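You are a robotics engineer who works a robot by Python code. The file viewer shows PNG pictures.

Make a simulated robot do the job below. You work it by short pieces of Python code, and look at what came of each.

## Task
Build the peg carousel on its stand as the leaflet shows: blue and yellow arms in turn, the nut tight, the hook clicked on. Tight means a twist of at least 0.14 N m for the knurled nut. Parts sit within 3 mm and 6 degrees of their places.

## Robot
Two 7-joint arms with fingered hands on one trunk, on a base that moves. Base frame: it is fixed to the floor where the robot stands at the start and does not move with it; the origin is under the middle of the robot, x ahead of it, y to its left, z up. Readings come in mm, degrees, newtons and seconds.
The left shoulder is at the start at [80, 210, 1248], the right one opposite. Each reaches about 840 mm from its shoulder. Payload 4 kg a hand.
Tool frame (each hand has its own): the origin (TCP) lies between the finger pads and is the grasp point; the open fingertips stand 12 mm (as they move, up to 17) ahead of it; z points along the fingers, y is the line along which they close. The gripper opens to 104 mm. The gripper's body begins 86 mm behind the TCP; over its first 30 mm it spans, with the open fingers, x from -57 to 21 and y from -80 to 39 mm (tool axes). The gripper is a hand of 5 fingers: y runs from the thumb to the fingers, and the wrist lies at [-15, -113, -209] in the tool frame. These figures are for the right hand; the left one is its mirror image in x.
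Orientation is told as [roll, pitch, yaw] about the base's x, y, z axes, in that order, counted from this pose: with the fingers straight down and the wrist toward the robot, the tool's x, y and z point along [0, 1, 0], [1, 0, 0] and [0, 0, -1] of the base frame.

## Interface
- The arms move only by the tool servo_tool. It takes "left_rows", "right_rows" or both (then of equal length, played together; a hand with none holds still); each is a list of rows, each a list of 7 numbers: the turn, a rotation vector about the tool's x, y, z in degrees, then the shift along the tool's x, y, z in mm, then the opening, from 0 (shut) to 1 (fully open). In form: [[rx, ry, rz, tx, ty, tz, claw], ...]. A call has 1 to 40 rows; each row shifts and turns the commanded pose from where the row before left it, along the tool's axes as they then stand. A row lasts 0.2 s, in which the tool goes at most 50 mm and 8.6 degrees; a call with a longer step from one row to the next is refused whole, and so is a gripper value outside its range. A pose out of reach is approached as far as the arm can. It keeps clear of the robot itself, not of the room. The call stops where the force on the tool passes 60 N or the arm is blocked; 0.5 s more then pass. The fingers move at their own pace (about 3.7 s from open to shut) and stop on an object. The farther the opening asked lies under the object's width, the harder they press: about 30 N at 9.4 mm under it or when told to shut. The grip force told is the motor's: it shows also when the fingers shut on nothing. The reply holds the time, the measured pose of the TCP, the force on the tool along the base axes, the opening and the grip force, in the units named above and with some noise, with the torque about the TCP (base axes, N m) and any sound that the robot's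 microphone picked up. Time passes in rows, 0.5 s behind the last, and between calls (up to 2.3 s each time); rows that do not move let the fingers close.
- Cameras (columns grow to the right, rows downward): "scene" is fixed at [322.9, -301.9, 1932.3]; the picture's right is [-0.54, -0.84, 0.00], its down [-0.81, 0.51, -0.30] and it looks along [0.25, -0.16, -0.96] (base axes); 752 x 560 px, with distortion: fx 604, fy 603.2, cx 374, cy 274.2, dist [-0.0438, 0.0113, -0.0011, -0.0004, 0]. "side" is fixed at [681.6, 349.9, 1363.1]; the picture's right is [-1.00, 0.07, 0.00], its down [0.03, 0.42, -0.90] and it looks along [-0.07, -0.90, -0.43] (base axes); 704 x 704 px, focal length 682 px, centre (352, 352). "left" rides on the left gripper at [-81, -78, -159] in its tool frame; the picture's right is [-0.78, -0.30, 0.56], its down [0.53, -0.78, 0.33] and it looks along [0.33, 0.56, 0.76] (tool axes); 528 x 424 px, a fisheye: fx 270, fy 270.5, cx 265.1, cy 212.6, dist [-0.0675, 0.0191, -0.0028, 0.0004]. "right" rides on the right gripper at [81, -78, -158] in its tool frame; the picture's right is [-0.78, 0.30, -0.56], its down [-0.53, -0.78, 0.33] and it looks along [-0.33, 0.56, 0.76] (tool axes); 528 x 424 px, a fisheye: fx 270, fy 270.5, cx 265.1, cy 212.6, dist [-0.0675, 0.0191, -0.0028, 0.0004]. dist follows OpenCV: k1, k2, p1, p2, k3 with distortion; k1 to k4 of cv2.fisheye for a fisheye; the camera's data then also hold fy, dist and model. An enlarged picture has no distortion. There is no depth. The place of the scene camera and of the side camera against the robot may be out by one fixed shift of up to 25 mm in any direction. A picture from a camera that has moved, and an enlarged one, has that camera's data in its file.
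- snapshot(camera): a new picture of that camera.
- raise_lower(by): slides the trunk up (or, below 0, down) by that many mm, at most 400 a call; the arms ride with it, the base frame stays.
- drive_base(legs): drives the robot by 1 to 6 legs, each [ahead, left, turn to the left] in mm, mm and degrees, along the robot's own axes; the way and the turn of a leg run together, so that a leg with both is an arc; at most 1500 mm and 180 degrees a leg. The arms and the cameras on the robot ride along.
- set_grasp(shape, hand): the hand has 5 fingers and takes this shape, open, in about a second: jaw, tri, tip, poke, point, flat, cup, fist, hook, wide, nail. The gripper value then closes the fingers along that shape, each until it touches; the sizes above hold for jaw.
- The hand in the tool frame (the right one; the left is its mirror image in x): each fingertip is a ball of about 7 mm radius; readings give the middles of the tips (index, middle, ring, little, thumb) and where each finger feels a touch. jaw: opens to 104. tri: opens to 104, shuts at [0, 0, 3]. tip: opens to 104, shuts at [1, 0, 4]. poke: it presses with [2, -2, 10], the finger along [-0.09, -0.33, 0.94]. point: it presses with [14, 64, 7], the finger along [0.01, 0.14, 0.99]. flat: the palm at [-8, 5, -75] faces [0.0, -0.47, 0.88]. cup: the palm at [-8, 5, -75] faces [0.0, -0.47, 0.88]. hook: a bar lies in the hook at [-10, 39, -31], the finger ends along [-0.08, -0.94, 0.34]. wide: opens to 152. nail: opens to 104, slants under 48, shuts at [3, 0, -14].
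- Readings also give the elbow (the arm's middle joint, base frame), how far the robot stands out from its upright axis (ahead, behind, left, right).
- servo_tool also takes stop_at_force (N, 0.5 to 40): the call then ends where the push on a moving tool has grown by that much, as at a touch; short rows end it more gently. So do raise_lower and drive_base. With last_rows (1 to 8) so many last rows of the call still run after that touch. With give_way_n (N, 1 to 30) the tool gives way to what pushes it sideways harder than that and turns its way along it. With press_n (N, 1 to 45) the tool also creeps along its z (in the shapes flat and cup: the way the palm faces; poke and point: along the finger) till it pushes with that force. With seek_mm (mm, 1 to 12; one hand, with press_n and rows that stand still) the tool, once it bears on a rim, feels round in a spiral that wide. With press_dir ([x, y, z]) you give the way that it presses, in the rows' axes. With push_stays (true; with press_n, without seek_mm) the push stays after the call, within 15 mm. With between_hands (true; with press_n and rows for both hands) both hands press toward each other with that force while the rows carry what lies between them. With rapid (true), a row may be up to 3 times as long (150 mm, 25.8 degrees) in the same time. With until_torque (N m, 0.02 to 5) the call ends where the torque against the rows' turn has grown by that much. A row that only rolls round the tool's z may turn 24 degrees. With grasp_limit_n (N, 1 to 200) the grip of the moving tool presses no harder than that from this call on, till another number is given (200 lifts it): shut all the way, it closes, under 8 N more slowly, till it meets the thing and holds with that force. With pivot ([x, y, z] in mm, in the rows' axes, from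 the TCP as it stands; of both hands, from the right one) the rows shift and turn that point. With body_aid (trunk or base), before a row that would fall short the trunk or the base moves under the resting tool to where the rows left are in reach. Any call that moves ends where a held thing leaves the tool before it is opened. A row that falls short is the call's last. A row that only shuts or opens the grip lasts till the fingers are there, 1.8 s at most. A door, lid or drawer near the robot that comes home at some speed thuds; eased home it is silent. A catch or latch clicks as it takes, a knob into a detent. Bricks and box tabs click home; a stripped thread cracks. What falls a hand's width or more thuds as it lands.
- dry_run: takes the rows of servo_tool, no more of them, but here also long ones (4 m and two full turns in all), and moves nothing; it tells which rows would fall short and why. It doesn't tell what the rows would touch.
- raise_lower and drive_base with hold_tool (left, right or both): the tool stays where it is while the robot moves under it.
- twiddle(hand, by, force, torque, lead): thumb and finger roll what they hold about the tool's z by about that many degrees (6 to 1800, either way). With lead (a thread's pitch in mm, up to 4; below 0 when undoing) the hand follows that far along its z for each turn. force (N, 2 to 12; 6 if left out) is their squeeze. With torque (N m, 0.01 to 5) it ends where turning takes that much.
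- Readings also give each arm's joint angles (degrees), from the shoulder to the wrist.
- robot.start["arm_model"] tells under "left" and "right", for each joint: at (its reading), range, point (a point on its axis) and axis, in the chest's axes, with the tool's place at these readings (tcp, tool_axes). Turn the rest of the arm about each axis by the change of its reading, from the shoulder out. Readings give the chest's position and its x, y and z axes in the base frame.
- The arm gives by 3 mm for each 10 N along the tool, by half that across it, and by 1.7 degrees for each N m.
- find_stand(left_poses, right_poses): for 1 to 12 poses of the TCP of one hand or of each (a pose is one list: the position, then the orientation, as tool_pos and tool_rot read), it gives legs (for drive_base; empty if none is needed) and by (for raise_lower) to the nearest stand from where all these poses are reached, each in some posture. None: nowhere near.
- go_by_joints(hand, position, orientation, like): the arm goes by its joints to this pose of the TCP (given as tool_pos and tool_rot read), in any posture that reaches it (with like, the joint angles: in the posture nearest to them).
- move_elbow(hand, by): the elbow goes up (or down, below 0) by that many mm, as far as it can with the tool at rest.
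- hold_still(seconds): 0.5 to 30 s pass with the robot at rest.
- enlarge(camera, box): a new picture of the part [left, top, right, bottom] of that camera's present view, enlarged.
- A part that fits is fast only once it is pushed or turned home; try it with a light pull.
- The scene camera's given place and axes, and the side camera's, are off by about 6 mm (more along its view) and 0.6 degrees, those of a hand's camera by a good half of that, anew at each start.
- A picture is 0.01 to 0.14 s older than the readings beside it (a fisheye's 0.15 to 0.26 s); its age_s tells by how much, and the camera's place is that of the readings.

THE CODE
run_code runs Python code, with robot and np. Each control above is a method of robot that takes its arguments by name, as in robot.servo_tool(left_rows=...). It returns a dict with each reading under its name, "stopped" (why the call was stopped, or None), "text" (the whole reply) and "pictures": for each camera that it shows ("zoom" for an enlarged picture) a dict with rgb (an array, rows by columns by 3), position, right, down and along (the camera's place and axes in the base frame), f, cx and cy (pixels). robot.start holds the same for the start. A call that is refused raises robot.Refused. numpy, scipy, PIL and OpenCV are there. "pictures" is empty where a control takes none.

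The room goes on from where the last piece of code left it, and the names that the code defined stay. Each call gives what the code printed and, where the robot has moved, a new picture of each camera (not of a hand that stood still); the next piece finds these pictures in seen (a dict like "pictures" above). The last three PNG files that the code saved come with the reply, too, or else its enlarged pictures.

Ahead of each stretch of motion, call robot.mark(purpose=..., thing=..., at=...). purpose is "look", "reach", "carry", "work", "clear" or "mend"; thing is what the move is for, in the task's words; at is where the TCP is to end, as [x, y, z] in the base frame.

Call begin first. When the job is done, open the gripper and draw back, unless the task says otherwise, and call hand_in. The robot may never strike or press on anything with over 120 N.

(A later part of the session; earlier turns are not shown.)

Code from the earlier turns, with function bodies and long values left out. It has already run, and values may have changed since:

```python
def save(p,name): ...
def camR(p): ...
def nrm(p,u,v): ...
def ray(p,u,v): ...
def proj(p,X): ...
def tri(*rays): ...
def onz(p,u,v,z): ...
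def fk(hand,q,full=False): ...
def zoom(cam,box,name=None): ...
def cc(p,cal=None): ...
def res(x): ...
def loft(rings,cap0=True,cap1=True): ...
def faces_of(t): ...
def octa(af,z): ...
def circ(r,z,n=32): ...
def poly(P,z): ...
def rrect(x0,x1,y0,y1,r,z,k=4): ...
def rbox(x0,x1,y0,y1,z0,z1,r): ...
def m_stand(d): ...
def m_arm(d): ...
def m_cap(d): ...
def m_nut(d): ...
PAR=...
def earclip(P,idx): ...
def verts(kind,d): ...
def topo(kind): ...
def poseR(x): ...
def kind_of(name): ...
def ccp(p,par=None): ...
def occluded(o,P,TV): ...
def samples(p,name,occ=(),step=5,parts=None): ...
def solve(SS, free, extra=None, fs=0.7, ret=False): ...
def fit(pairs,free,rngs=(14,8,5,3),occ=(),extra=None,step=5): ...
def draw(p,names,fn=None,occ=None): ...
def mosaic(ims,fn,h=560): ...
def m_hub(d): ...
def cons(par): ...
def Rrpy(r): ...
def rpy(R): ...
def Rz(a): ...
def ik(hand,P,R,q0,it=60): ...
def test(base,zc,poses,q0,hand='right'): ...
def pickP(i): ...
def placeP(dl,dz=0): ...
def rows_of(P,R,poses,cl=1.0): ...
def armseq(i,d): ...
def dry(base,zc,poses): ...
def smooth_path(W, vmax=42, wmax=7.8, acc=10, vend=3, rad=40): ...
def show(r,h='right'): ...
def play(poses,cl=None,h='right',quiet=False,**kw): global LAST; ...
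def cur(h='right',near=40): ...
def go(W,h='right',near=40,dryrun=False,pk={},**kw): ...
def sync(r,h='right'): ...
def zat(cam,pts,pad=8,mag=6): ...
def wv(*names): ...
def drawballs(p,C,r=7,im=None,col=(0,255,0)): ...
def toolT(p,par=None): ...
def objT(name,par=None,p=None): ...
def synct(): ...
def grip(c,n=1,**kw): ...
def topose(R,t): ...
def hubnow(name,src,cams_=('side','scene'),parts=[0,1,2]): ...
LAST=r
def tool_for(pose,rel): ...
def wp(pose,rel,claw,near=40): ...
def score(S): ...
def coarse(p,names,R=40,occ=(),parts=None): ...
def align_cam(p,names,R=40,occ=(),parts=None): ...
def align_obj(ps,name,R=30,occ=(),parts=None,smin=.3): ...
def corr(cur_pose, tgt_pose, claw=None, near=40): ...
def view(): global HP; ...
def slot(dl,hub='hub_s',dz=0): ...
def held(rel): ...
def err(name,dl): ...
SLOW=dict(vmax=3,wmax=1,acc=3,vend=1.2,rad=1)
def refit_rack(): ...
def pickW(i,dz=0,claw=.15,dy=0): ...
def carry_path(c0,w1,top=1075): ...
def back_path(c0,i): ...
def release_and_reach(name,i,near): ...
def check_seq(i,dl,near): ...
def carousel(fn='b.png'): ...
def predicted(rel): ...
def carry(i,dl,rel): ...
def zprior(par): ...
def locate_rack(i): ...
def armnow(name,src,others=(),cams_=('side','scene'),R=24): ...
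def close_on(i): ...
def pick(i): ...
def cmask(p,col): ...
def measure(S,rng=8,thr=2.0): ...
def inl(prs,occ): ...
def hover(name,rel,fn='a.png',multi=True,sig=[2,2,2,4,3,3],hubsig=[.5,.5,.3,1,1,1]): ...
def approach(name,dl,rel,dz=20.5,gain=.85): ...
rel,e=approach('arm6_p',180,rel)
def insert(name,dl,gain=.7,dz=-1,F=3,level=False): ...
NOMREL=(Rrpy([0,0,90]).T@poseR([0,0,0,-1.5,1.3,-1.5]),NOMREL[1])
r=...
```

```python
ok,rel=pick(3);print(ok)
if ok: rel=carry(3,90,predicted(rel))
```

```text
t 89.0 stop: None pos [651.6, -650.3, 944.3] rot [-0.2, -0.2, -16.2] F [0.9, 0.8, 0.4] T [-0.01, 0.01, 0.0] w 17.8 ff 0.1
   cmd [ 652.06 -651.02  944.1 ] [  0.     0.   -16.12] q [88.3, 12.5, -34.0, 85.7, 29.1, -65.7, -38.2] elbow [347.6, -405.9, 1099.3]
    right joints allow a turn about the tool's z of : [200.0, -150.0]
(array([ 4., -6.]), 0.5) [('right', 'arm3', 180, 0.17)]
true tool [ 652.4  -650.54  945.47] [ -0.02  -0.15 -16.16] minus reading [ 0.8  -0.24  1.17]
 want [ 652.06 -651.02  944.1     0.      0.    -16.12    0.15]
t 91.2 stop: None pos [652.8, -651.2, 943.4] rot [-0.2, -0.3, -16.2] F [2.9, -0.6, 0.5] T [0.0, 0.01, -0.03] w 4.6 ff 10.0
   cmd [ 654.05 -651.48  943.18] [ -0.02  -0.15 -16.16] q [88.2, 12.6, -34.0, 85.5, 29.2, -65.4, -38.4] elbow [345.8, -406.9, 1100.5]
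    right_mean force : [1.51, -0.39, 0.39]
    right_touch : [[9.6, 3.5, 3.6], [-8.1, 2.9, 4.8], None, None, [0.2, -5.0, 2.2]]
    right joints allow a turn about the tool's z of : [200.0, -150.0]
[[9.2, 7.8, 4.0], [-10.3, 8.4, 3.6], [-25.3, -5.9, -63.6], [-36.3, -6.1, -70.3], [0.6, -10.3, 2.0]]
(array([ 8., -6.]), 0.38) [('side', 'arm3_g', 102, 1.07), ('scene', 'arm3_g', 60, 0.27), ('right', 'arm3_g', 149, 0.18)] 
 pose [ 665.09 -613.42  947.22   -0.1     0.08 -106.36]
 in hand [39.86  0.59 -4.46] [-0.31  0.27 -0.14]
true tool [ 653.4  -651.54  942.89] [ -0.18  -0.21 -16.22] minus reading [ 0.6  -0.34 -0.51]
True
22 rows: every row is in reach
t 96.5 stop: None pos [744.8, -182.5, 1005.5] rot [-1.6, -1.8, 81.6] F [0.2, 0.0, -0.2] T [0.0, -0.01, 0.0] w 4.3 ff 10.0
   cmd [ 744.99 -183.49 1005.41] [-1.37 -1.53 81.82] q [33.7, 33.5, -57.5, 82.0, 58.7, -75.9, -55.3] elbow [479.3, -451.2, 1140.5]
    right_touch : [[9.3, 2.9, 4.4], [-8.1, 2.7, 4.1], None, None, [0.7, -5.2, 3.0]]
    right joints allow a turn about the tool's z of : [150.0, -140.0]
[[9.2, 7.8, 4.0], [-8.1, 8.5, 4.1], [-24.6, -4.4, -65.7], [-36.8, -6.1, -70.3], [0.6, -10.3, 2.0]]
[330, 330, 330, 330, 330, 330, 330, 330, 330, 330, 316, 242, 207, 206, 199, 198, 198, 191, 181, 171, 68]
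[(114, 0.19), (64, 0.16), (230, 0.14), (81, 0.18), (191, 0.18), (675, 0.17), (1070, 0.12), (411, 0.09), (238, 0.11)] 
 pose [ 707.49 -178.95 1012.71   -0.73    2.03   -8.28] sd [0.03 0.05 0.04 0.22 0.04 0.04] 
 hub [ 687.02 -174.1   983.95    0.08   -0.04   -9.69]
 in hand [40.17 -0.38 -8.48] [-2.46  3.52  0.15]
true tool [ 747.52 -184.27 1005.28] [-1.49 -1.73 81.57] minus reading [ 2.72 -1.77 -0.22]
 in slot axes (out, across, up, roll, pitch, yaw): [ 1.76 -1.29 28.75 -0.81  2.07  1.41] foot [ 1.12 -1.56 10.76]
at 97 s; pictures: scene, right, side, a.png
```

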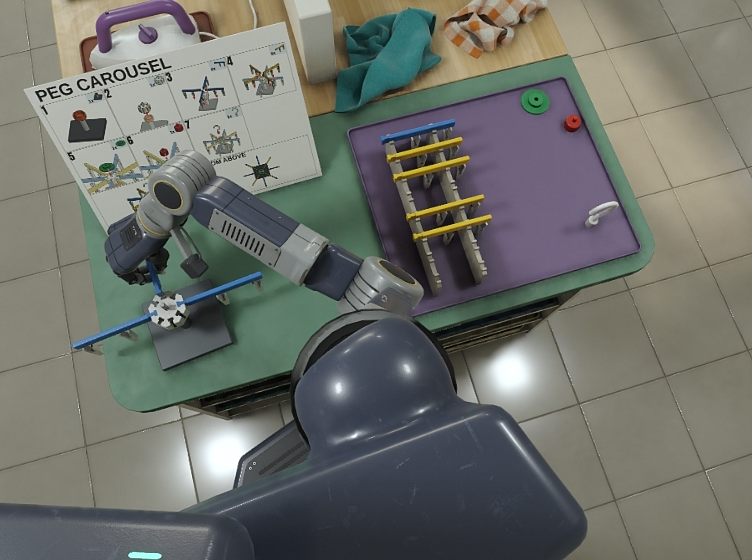

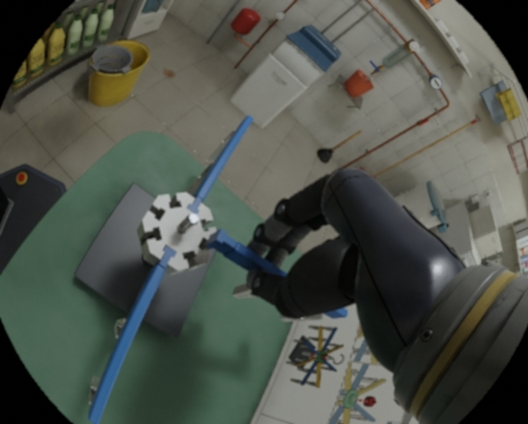

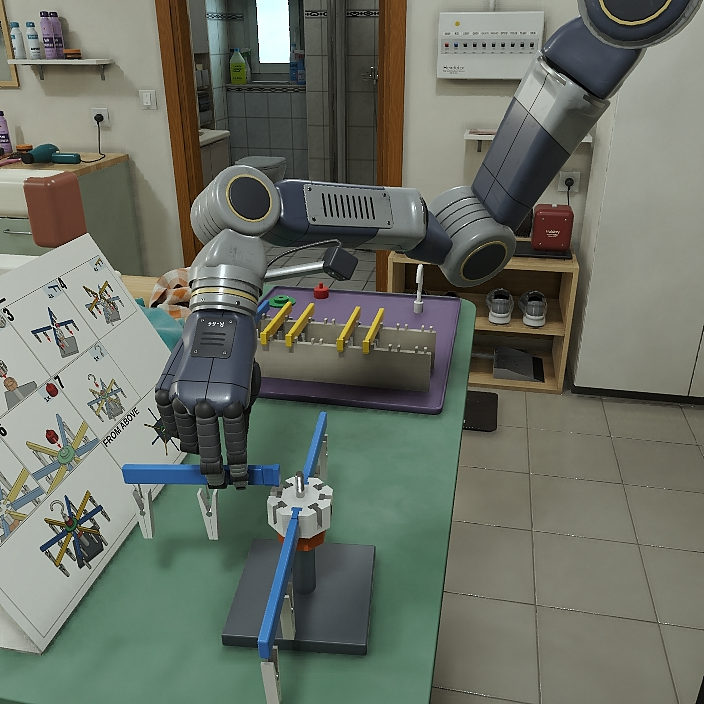

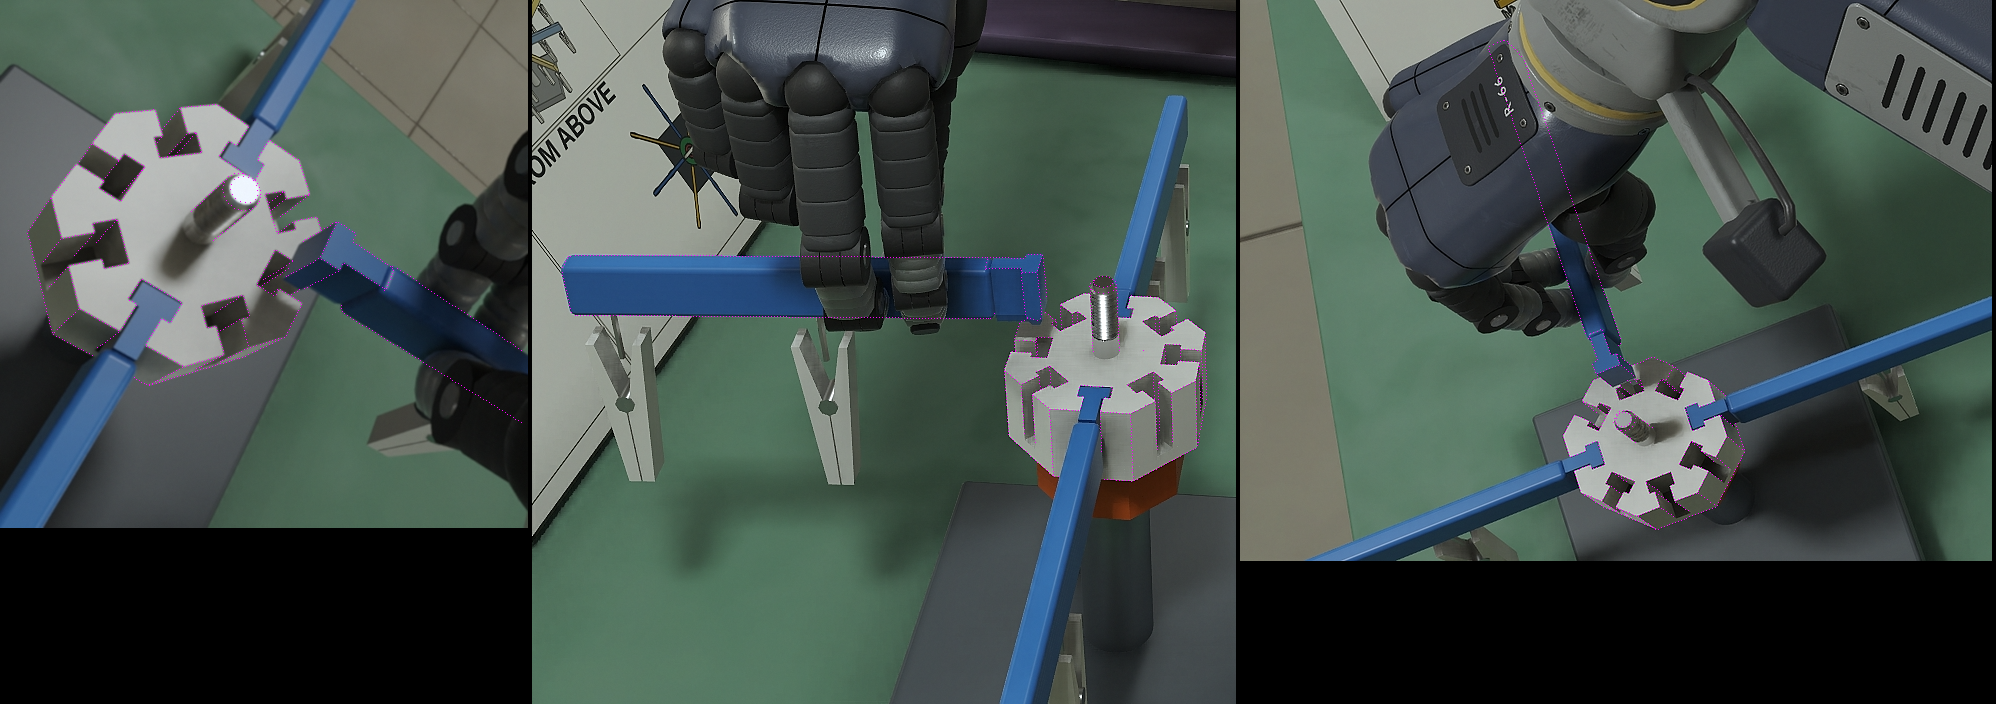

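```python
def good(e):
    f=e[:3]+poseR(e)@[0,0,-18];return abs(f[0])<1.3 and abs(f[1])<1.4 and np.abs(e[3:]).max()<2.5 and f[2]>-1
def seat(name,dl,rel,level=False):
    rel,e=approach(name,dl,rel)
    if not good(e) or LAST['stopped']: print('NOT INSERTED');return rel,False
    r=insert(name,dl,level=level);print(r['right_fingertips'])
    if level and not r['stopped']: PAR['hub_s']=PAR['hub_L'].copy()
    rel=hover(name,rel,hubsig=[1,1,.5,2,2,1]);e=err(name,dl)
    return rel,bool(abs(e[2])<1)
rel,ok=seat('arm3_p',90,rel);print(ok)
```

```text
t 97.8 stop: None pos [744.7, -183.6, 999.5] rot [-3.6, -2.4, 80.3] F [0.2, -0.2, -0.3] T [0.01, 0.03, -0.01] w 4.3 ff 9.5
   cmd [ 746.34 -183.86  998.51] [-3.55 -2.55 80.24] q [35.2, 31.0, -58.1, 83.5, 56.3, -73.7, -56.1] elbow [469.6, -447.1, 1134.7]
    right_touch : [[9.2, 3.6, 3.8], [-8.2, 2.6, 4.5], None, None, [0.2, -4.5, 3.3]]
    right joints allow a turn about the tool's z of : [250.0, -140.0]
[305, 305]
[(110, 0.17), (58, 0.21), (228, 0.14), (75, 0.28), (176, 0.19), (746, 0.18), (1039, 0.12), (407, 0.12), (231, 0.09)] 
 pose [ 707.17 -178.07 1005.7    -0.04   -0.02   -9.58] sd [0.03 0.05 0.04 0.23 0.04 0.04] 
 hub [ 687.02 -174.12  983.94    0.07   -0.03   -9.7 ]
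 in hand [40.07 -0.11 -7.92] [-2.49  3.48  0.1 ]
true tool [ 747.14 -184.49 1000.24] [-3.49 -2.46 80.39] minus reading [ 2.44 -0.89  0.74]
 in slot axes (out, across, up, roll, pitch, yaw): [ 1.29 -0.47 21.75 -0.11  0.01  0.12] foot [ 1.29 -0.5   3.75]
t 100.2 stop: None pos [743.7, -182.2, 976.2] rot [-3.6, -2.4, 80.3] F [-0.6, 0.7, 0.9] T [0.0, 0.07, 0.01] w 4.3 ff 10.0
   cmd [ 746.31 -184.06  977.5 ] [-3.51 -2.57 80.27] q [35.2, 29.2, -58.4, 80.6, 55.8, -71.1, -59.1] elbow [462.2, -442.3, 1128.1]
    right_touch : [[8.9, 2.9, 3.8], [-8.3, 2.8, 4.4], None, None, [1.5, -5.1, 3.1]]
    right joints allow a turn about the tool's z of : [240.0, -140.0]
[[9.2, 7.8, 4.0], [-8.1, 8.5, 4.1], [-24.6, -4.4, -65.7], [-36.8, -6.1, -70.3], [1.2, -9.8, 3.4]]
[241, 240, 240, 240, 239, 238, 238, 238, 235, 234, 179, 174, 166, 159, 156, 150, 138, 134, 71, 69, 63]
[(76, 0.22), (69, 0.16), (189, 0.18), (68, 0.6), (107, 0.27), (888, 0.21), (1035, 0.13), (436, 0.11), (234, 0.1)] 
 pose [ 706.88 -177.47  983.47    0.52    0.7   -10.38] sd [0.09 0.06 0.05 0.26 0.04 0.04] 
 hub [ 687.59 -174.23  984.13    0.05    0.71   -9.58]
 in hand [40.41  0.11 -8.63] [-1.93  4.   -0.7 ]
true tool [ 747.18 -184.15  977.2 ] [-3.33 -2.41 80.36] minus reading [ 3.48 -1.95  1.  ]
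 in slot axes (out, across, up, roll, pitch, yaw): [ 0.32  0.02 -0.42  0.49 -0.01 -0.79] foot [  0.32   0.17 -18.41]
True
at 100 s; pictures: scene, right, side, a.png
```

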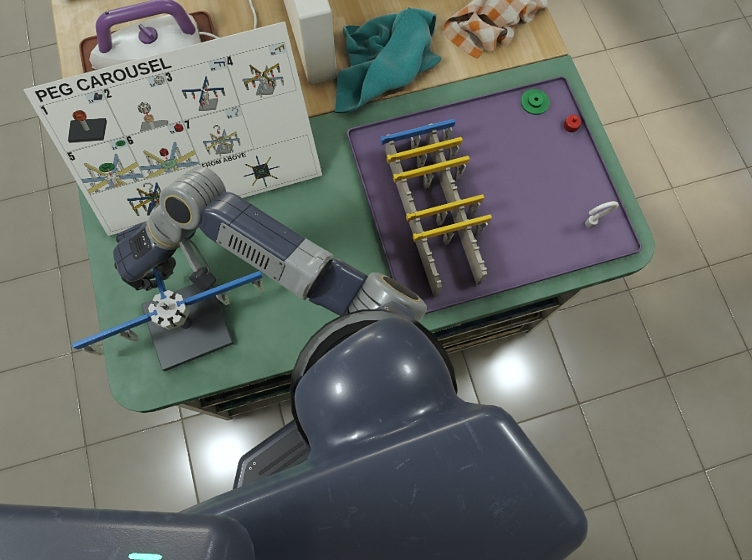

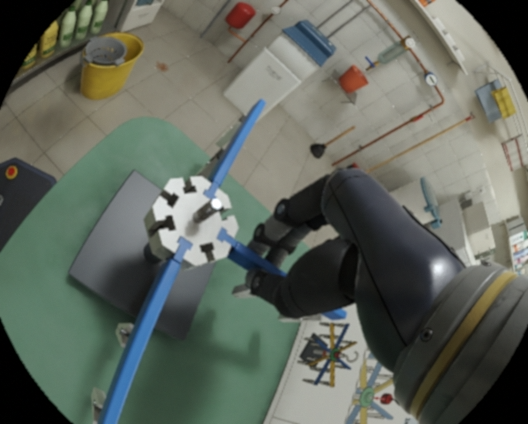

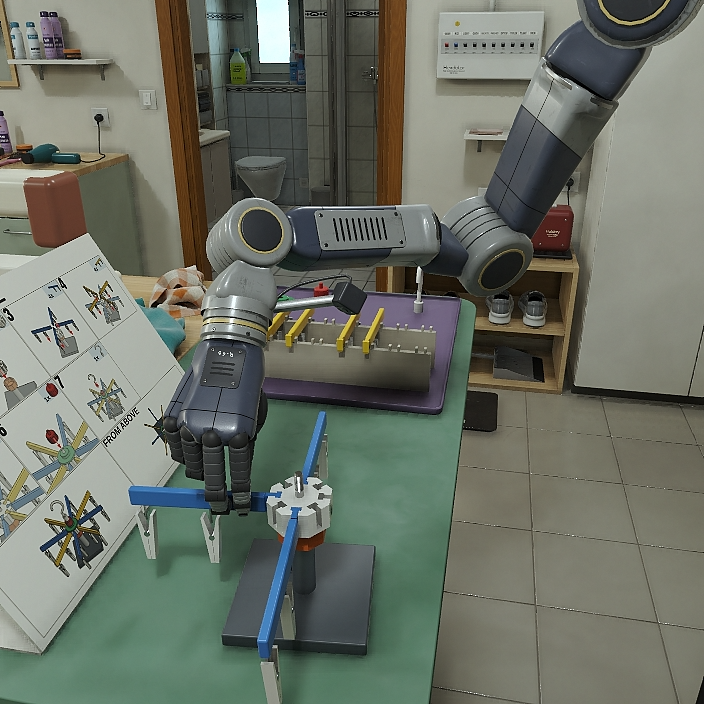

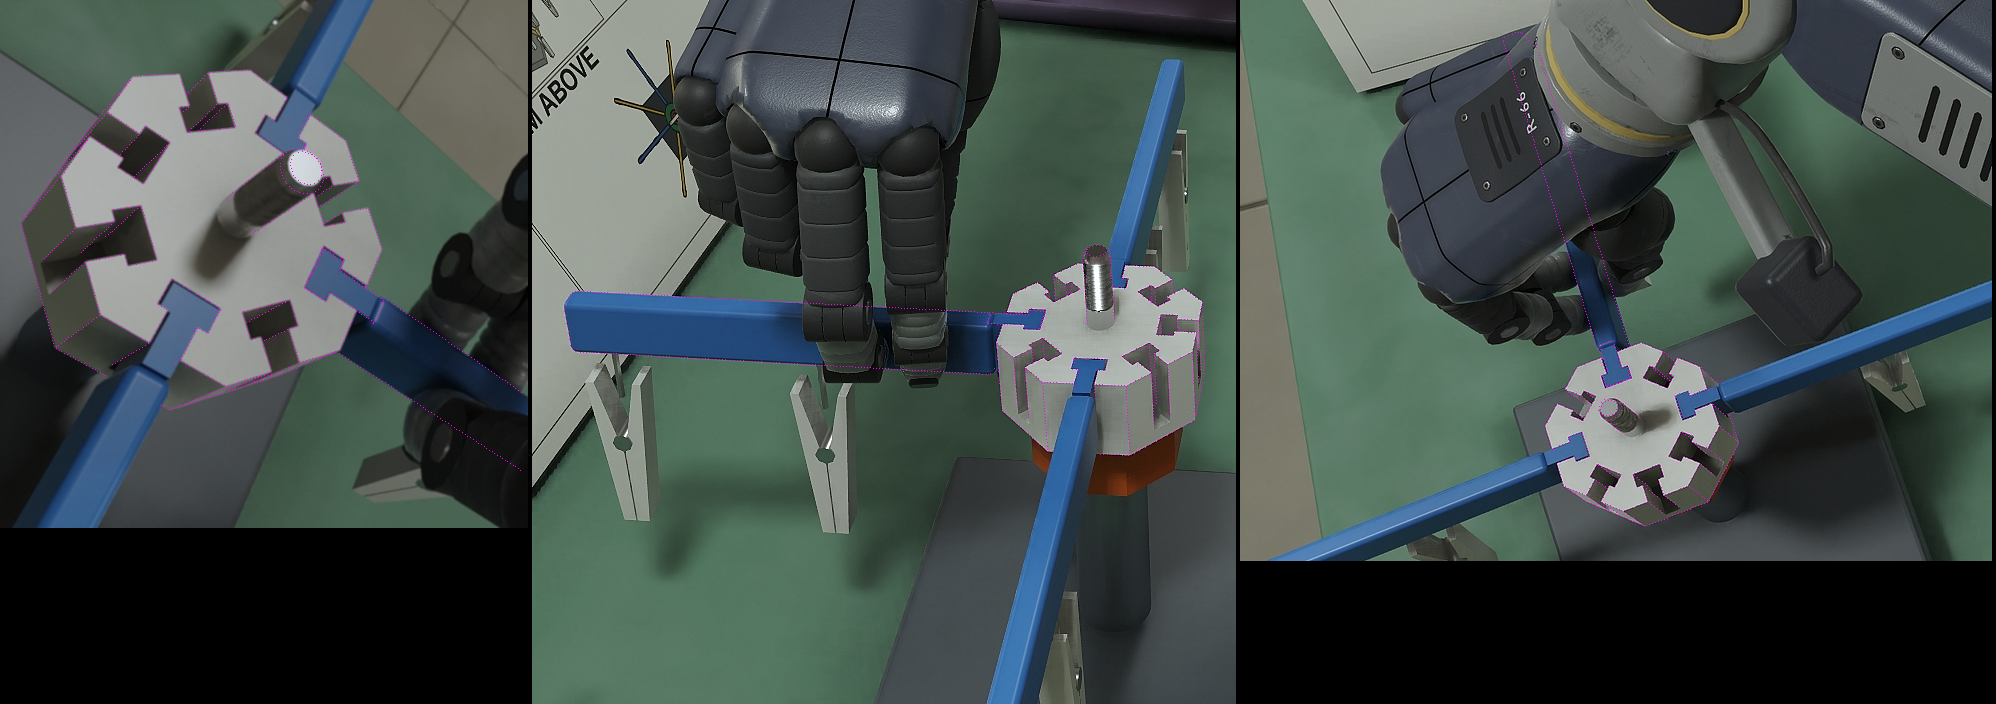

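```python
refit_rack()
NOMREL=(Rrpy([0,0,90]).T@poseR([0,0,0,-2,2.3,-.9]),NOMREL[1])
def predicted(rel):
    return (NOMREL[0],np.array([rel[1][0],.2,rel[1][2]-2.]))
if check_seq(0,-90,90):
    r=release_and_reach('arm3_p',0,90);print(r['right_fingertips'])
    p,ns=locate_rack(0);print(pickW(0,24,dy=-1.5));carousel()
```

```text
arm0 moved [-0.54  0.29  0.    0.11  0.    0.04]
arm1 moved [-0.53  0.24  0.    0.    0.    0.05]
arm2 moved [-0.48  0.2   0.   -0.09  0.    0.04]
arm4 moved [-0.52  0.15  0.   -0.03  0.    0.06]
arm5 moved [-0.54  0.11  0.    0.01  0.    0.05]
18 rows: every row is in reach
19 rows: every row is in reach
t 106.0 stop: None pos [763.7, -683.2, 962.4] rot [0.4, -0.1, -16.3] F [0.5, -1.0, 0.4] T [-0.02, 0.0, 0.0] w 15.2 ff 0.2
   cmd [ 767.85 -684.31  966.61] [  0.     0.   -16.07] q [70.7, 33.3, -35.4, 65.1, 32.5, -58.3, -22.8] elbow [402.5, -498.8, 1136.5]
    right joints allow a turn about the tool's z of : [130.0, -70.0]
[[8.3, 14.0, 3.6], [-9.0, 14.8, 3.5], [-25.1, -6.9, -55.4], [-36.1, -7.8, -62.0], [-0.4, -15.3, 3.1]]
(array([-2., -8.]), 0.49) [('right', 'arm0', 197, 0.19)]
true tool [ 764.27 -684.8   963.66] [  0.38  -0.06 -16.33] minus reading [ 0.57 -1.6   1.26]
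[ 767.85 -684.31  966.61    0.      0.    -16.07    0.15]
hub [ 688.05 -174.3   984.43    0.07    1.83   -9.53]
arm7_p in slot axes (out, across, up, roll, pitch, yaw): [-0.2   0.44 -0.48  0.51  2.1   0.2 ] foot [ -0.86   0.6  -18.46]
arm6_p in slot axes (out, across, up, roll, pitch, yaw): [-0.05 -0.3  -0.06  1.16  1.93 -0.11] foot [ -0.65   0.06 -18.05]
arm3_p in slot axes (out, across, up, roll, pitch, yaw): [-0.04 -0.05 -0.27 -0.09  1.62 -0.01] foot [ -0.55  -0.08 -18.26]
at 106 s; pictures: scene, right, side, b.png
```

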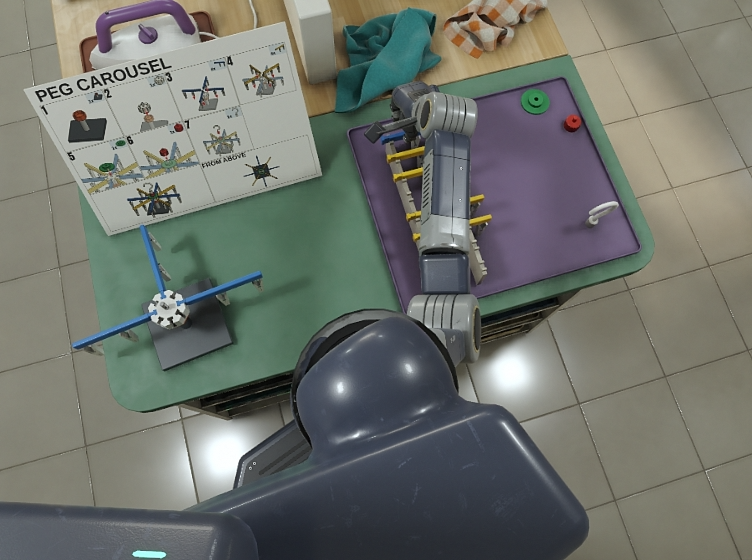

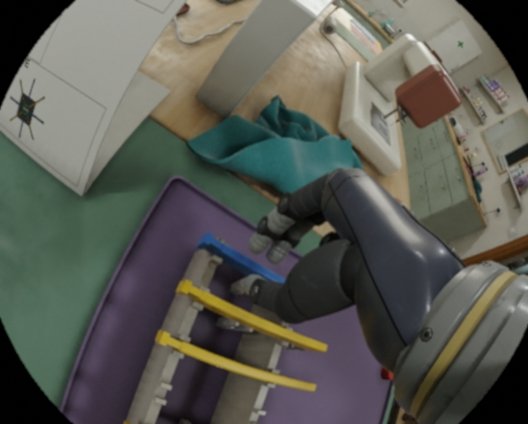

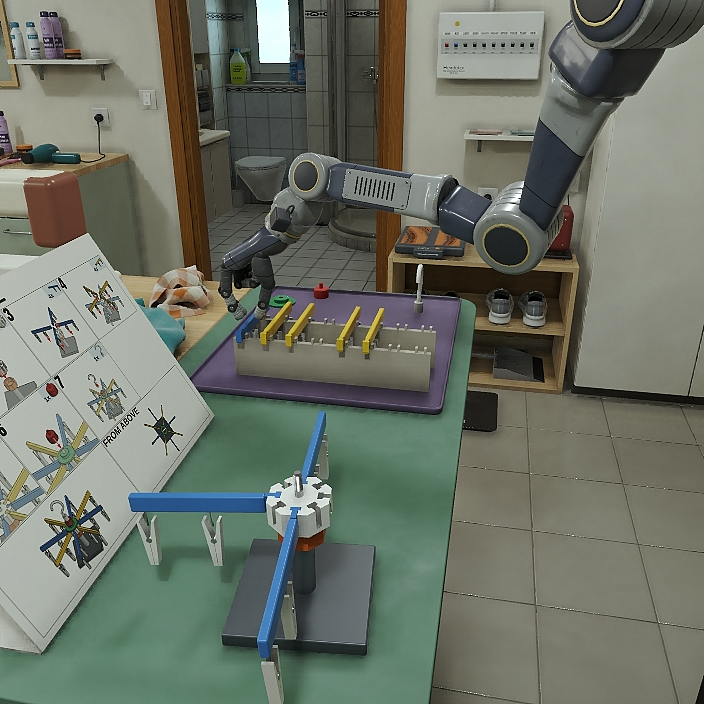

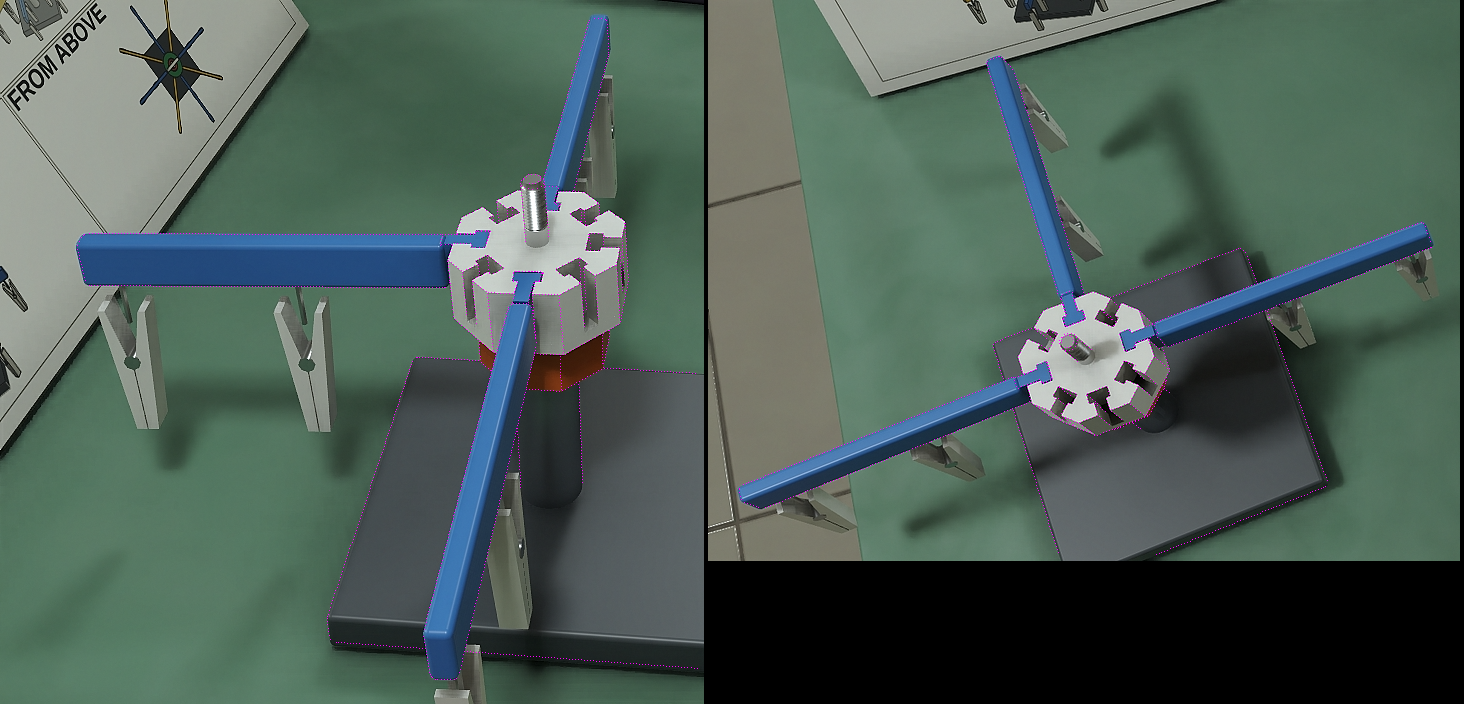

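```python
ok,rel=pick(0);print(ok)
if ok: rel=carry(0,-90,predicted(rel))
```

```text
t 107.5 stop: None pos [769.3, -683.0, 942.0] rot [-0.1, 0.1, -16.3] F [-0.1, -0.7, -1.4] T [0.01, 0.01, 0.01] w 15.2 ff 0.0
   cmd [ 769.29 -684.72  942.61] [  0.     0.   -16.07] q [69.1, 33.3, -35.4, 61.0, 32.3, -54.5, -23.5] elbow [405.2, -496.8, 1138.9]
    right joints allow a turn about the tool's z of : [120.0, -60.0]
(array([  0., -10.]), 0.48) [('right', 'arm0', 168, 0.15)]
true tool [ 769.59 -684.24  943.22] [ -0.13   0.08 -16.27] minus reading [ 0.29 -1.24  1.22]
 want [ 769.29 -684.72  942.61    0.      0.    -16.07    0.15]
t 109.6 stop: None pos [769.2, -683.1, 942.3] rot [-0.1, 0.1, -15.8] F [0.3, 1.2, 0.0] T [0.01, 0.01, -0.01] w 4.4 ff 9.8
   cmd [ 769.35 -684.63  942.73] [ -0.13   0.08 -16.27] q [69.2, 33.4, -35.4, 60.9, 32.8, -54.7, -24.2] elbow [406.4, -500.8, 1136.7]
    right_mean force : [0.03, 0.64, -0.17]
    right_touch : [[8.4, 3.1, 4.1], [-9.1, 2.8, 3.9], None, None, [-0.1, -5.5, 2.8]]
    right joints allow a turn about the tool's z of : [120.0, -60.0]
[[7.5, 8.4, 4.4], [-9.0, 8.1, 3.9], [-24.8, -5.8, -65.2], [-37.6, -5.7, -69.8], [-0.1, -9.7, 3.4]]
(array([  4., -10.]), 0.35) [('side', 'arm0_g', 113, 0.41), ('scene', 'arm0_g', 40, 0.55), ('right', 'arm0_g', 158, 0.12)] 
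 pose [ 780.79 -646.73  947.53   -1.42    0.34 -106.39]
 in hand [39.1   0.71 -4.5 ] [-1.38  0.54 -0.68]
true tool [ 769.52 -684.19  943.16] [ -0.2    0.04 -15.71] minus reading [ 0.32 -1.09  0.86]
True
23 rows: every row is in reach
t 115.5 stop: None pos [631.8, -163.4, 1006.6] rot [-4.1, -2.0, -98.7] F [0.5, -0.1, -0.8] T [0.02, 0.02, 0.0] w 4.3 ff 9.9
   cmd [ 630.86 -165.35 1007.38] [ -4.16  -1.86 -98.53] q [-82.0, 56.5, 83.6, 71.3, -91.1, -103.1, 109.4] elbow [354.6, -106.6, 1227.5]
    right_touch : [[8.2, 3.2, 3.9], [-9.1, 2.9, 4.0], None, None, [0.3, -4.9, 3.1]]
    right joints allow a turn about the tool's z of : [70.0, -150.0]
[[7.5, 8.4, 4.4], [-9.0, 8.1, 3.9], [-26.2, -5.1, -66.0], [-37.5, -5.3, -71.3], [-0.1, -9.7, 3.4]]
[301, 301, 300, 300, 300, 299, 299, 299, 298, 298, 297, 211, 195, 189, 182, 176, 176, 160, 156, 114, 55]
[(133, 0.22), (22, 0.63), (197, 0.2), (104, 0.09), (212, 0.29), (707, 0.14), (978, 0.11), (260, 0.14), (216, 0.52)] 
 pose [ 672.4  -169.98 1011.31    0.73   -2.22  170.25] sd [0.03 0.1  0.08 0.24 0.06 0.05] 
 hub [ 688.05 -174.36  984.39    0.07    1.83   -9.52]
 in hand [39.23  0.39 -6.43] [-1.3   1.79 -1.04]
true tool [ 633.3  -163.77 1007.65] [ -4.04  -1.95 -98.63] minus reading [ 1.5  -0.37  1.05]
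 in slot axes (out, across, up, roll, pitch, yaw): [-2.24 -1.77 26.39  0.79 -0.38 -0.24] foot [-2.11 -1.52  8.39]
at 116 s; pictures: scene, right, side, a.png
```

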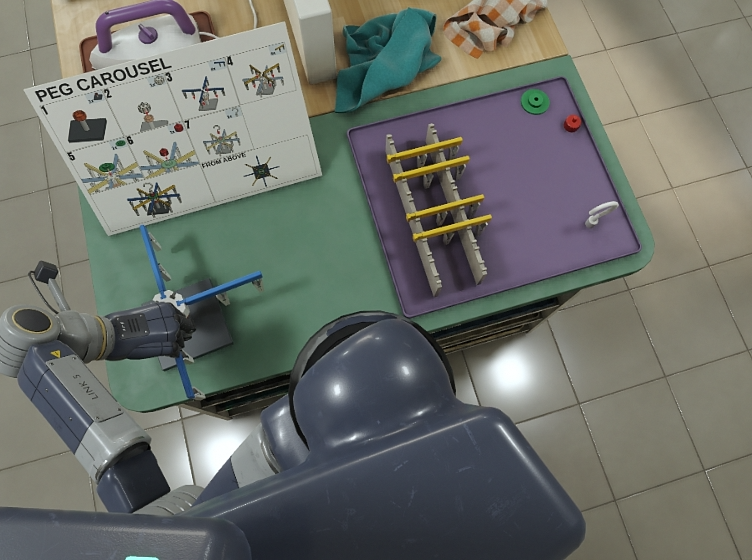

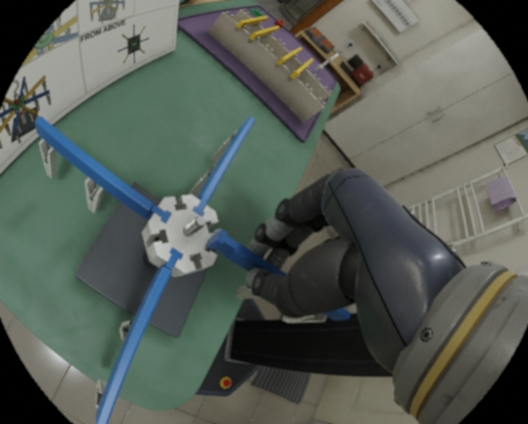

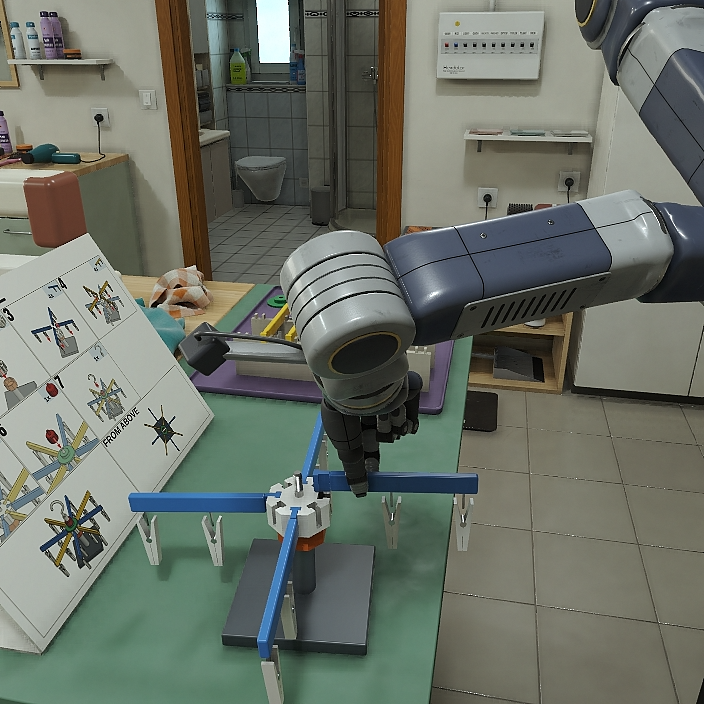

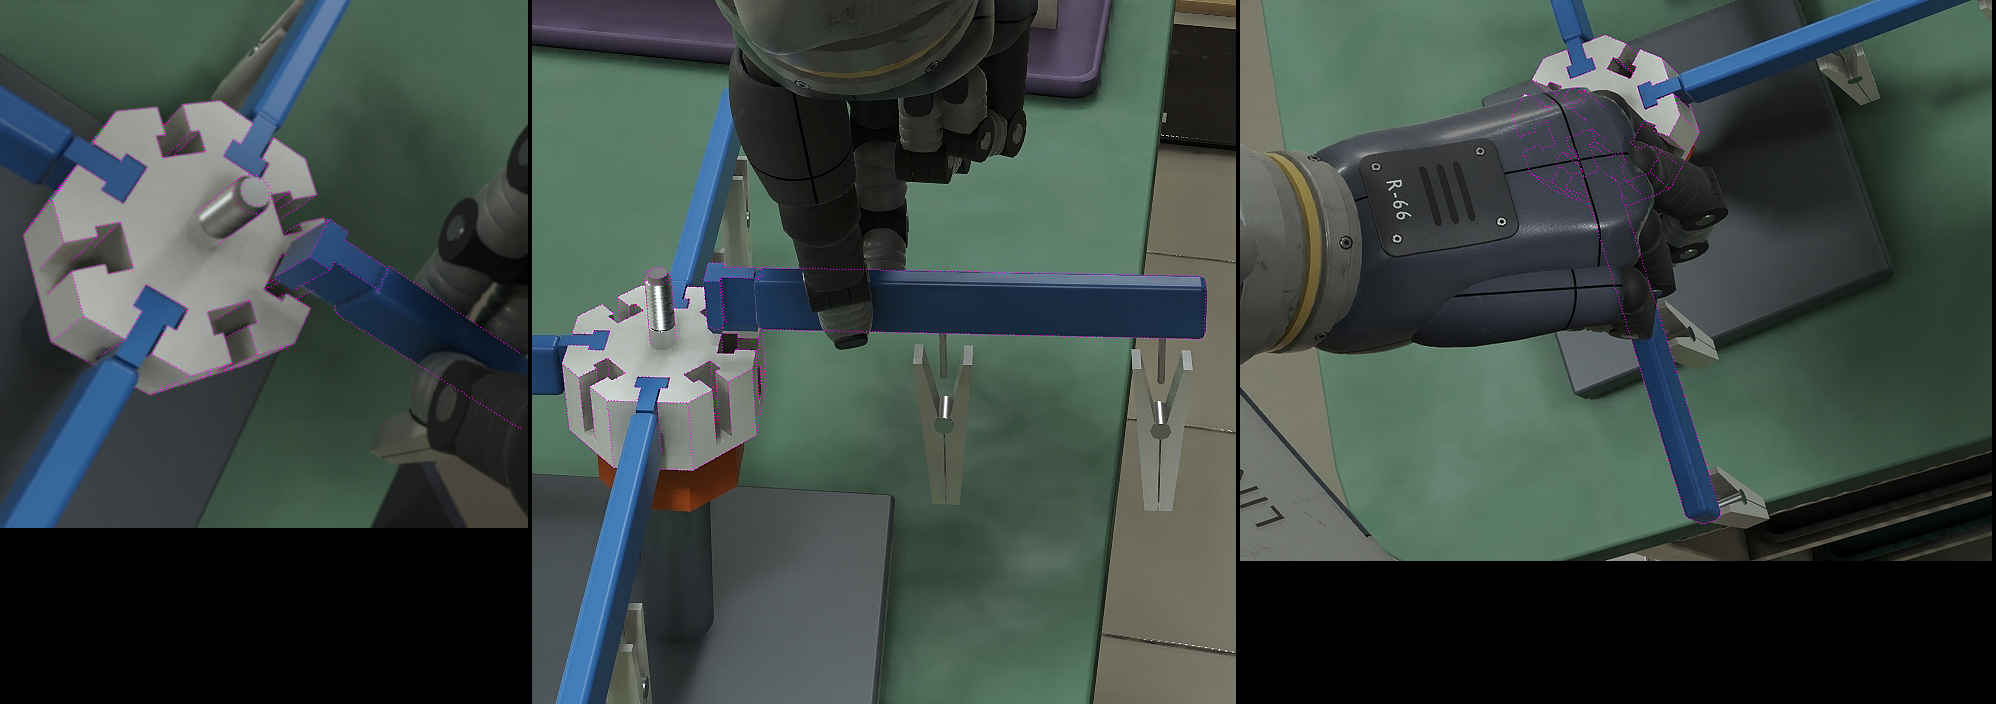

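```python
rel,ok=seat('arm0_p',-90,rel,level=True);print(ok)
```

```text
t 116.4 stop: None pos [628.5, -165.4, 1002.0] rot [-3.6, -0.9, -98.6] F [-1.0, -1.5, -0.8] T [0.0, 0.0, 0.03] w 4.3 ff 9.9
   cmd [ 631.01 -165.   1001.55] [ -3.64  -1.17 -98.42] q [-83.2, 55.7, 84.4, 72.8, -89.7, -102.1, 109.3] elbow [347.2, -108.6, 1226.1]
    right_touch : [[8.9, 3.0, 4.1], [-9.0, 2.7, 3.3], None, None, [0.4, -4.7, 3.3]]
    right joints allow a turn about the tool's z of : [80.0, -150.0]
[286, 286]
[(129, 0.16), (18, 0.23), (194, 0.16), (99, 0.19), (210, 0.31), (707, 0.15), (955, 0.12), (269, 0.15), (214, 0.19)] 
 pose [ 669.4  -172.09 1006.32   -0.38   -1.94  170.16] sd [0.03 0.1  0.08 0.24 0.06 0.05] 
 hub [ 688.05 -174.32  984.41    0.12    1.82   -9.53]
 in hand [38.87  1.01 -5.17] [-1.56  1.71 -1.07]
true tool [ 630.87 -165.22 1003.64] [ -3.68  -1.1  -98.7 ] minus reading [2.37 0.18 1.64]
 in slot axes (out, across, up, roll, pitch, yaw): [ 0.2   0.84 21.32 -0.28 -0.13 -0.3 ] foot [0.24 0.75 3.32]
t 119.0 stop: None pos [628.6, -165.5, 977.2] rot [-1.5, -1.3, -98.2] F [-1.7, 0.2, 1.2] T [-0.02, -0.05, -0.04] w 4.8 ff 10.3
   cmd [ 629.38 -164.56  978.93] [ -1.74  -1.52 -98.31] q [-84.2, 52.9, 85.2, 70.4, -87.6, -99.4, 113.5] elbow [343.7, -119.2, 1217.7]
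    right_touch : [[7.5, 3.7, 4.7], [-9.4, 3.3, 3.8], None, None, [0.0, -4.2, 3.1]]
    right joints allow a turn about the tool's z of : [70.0, -160.0]
[[7.5, 8.4, 4.4], [-9.0, 8.1, 3.9], [-25.2, -3.1, -66.8], [-37.5, -5.3, -71.3], [-1.1, -10.0, 1.7]]
[225, 225, 224, 224, 224, 214, 214, 214, 205, 146, 144, 142, 141, 137, 124, 124, 113, 95, 91, 88, 48]
[(108, 0.36), (17, 1.93), (139, 0.13), (93, 0.09), (101, 0.3), (841, 0.16), (985, 0.11), (289, 0.17), (210, 0.41)] 
 pose [ 667.72 -170.98  983.38   -0.55    1.44  170.79] sd [0.08 0.13 0.12 0.29 0.08 0.07] 
 hub [ 687.2  -174.04  983.94    0.11   -0.05   -9.25]
 in hand [38.23  0.54 -7.56] [-1.85  3.38 -0.85]
true tool [ 629.72 -165.01  977.13] [ -1.96  -1.27 -98.34] minus reading [ 1.12  0.49 -0.07]
 in slot axes (out, across, up, roll, pitch, yaw): [ 0.47  0.11 -0.54 -0.43  1.39  0.05] foot [  0.04  -0.02 -18.54]
True
at 119 s; pictures: scene, right, side, a.png
```

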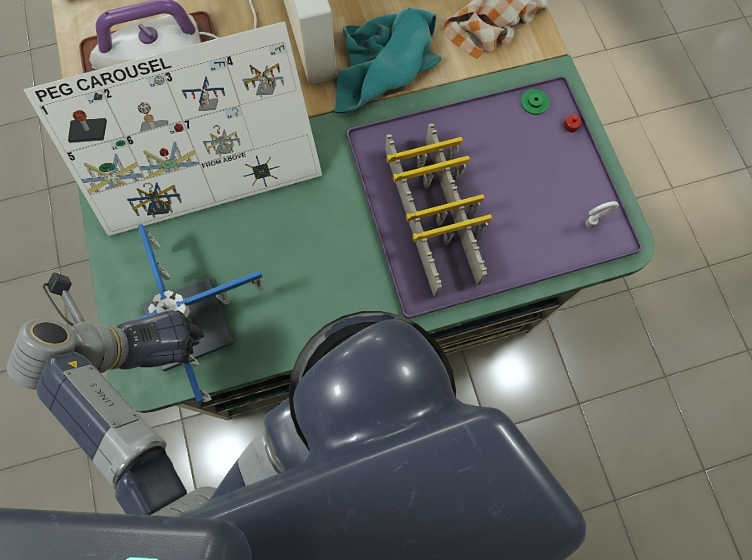

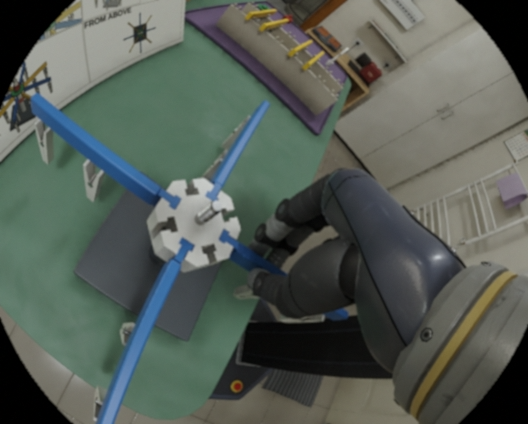

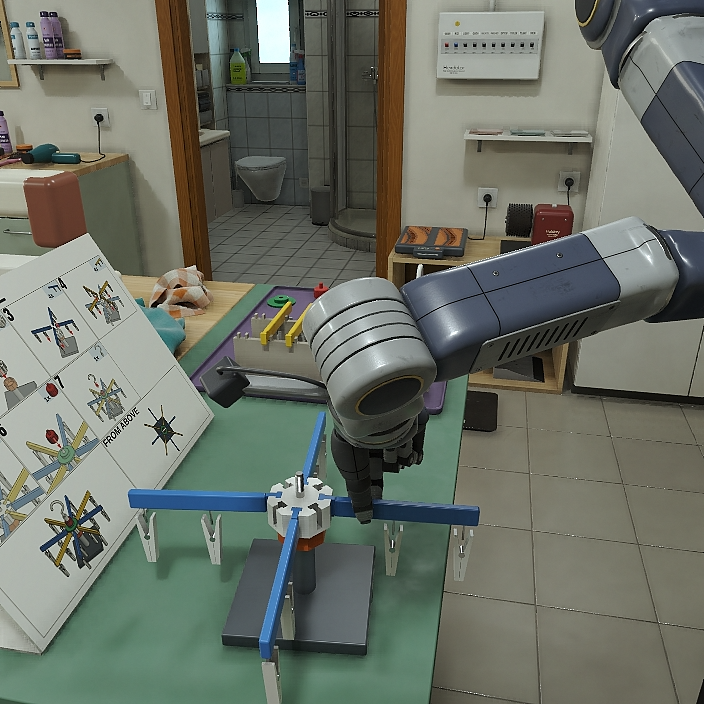

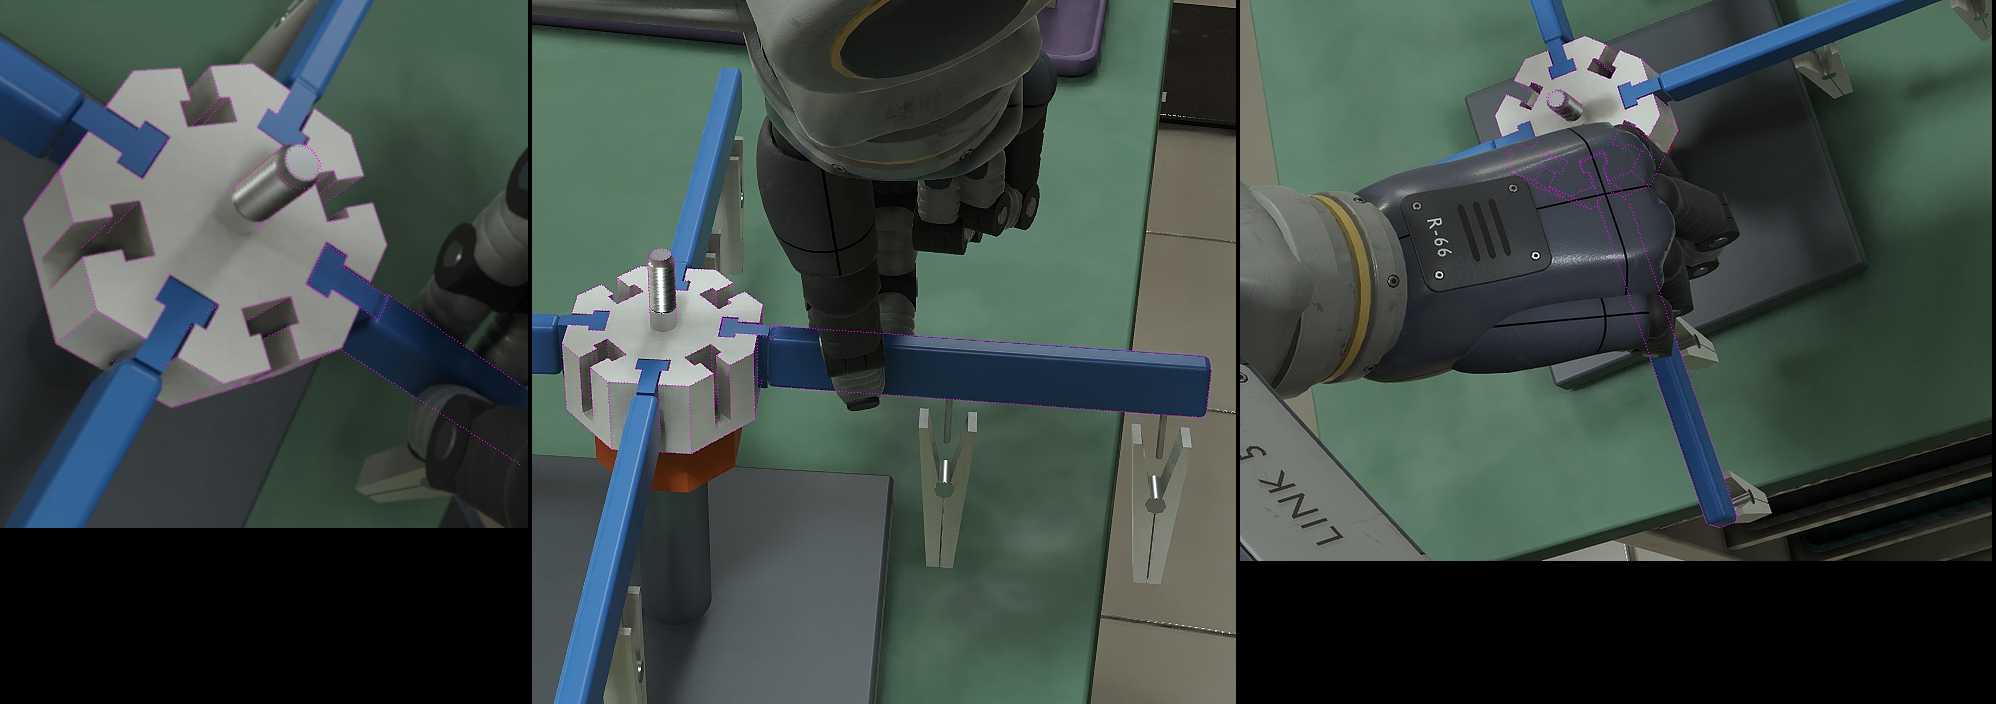

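```python
refit_rack()
if check_seq(1,-135,-90):
    r=release_and_reach('arm0_p',1,-90);print(r['right_fingertips'])
    p,ns=locate_rack(1);print(pickW(1,24,dy=-1.5));carousel()
else:
    for d in (225,-45,45,135): print(d,check_seq(1,d,-90))
```

```text
19 rows: every row is in reach
19 rows: every row is in reach
t 124.5 stop: None pos [730.2, -672.5, 967.5] rot [-0.1, -0.1, -16.1] F [-0.9, -0.1, 0.4] T [0.03, -0.01, 0.02] w 15.6 ff 0.1
   cmd [ 729.47 -673.27  966.61] [  0.     0.   -16.06] q [14.2, 36.7, 64.3, 74.1, -1.1, -71.1, -59.7] elbow [529.3, -370.4, 1148.3]
    right joints allow a turn about the tool's z of : [150.0, -80.0]
[[8.7, 14.6, 4.5], [-8.7, 15.7, 3.5], [-25.5, -6.5, -54.9], [-35.9, -8.5, -61.8], [0.2, -14.7, 2.9]]
(array([-14.,   0.]), 0.5) [('right', 'arm1', 176, 0.51)]
true tool [ 732.78 -675.6   968.79] [ -0.12  -0.04 -16.07] minus reading [ 2.58 -3.1   1.29]
[ 729.47 -673.27  966.61    0.      0.    -16.06    0.15]
hub [ 687.18 -174.03  983.98    0.07   -0.03   -9.28]
arm7_p in slot axes (out, across, up, roll, pitch, yaw): [-0.15  0.38 -0.06  0.06  1.68  0.04] foot [ -0.68   0.4  -18.06]
arm6_p in slot axes (out, across, up, roll, pitch, yaw): [-0.06 -0.33 -0.07  1.15  1.93 -0.1 ] foot [ -0.66   0.03 -18.06]
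arm3_p in slot axes (out, across, up, roll, pitch, yaw): [-0.05 -0.03 -0.26 -0.18  1.62  0.  ] foot [ -0.56  -0.08 -18.25]
arm0_p in slot axes (out, across, up, roll, pitch, yaw): [ 0.49 -0.26 -0.35 -0.02  1.55  0.03] foot [  0.    -0.27 -18.34]
at 124 s; pictures: scene, right, side, b.png
```

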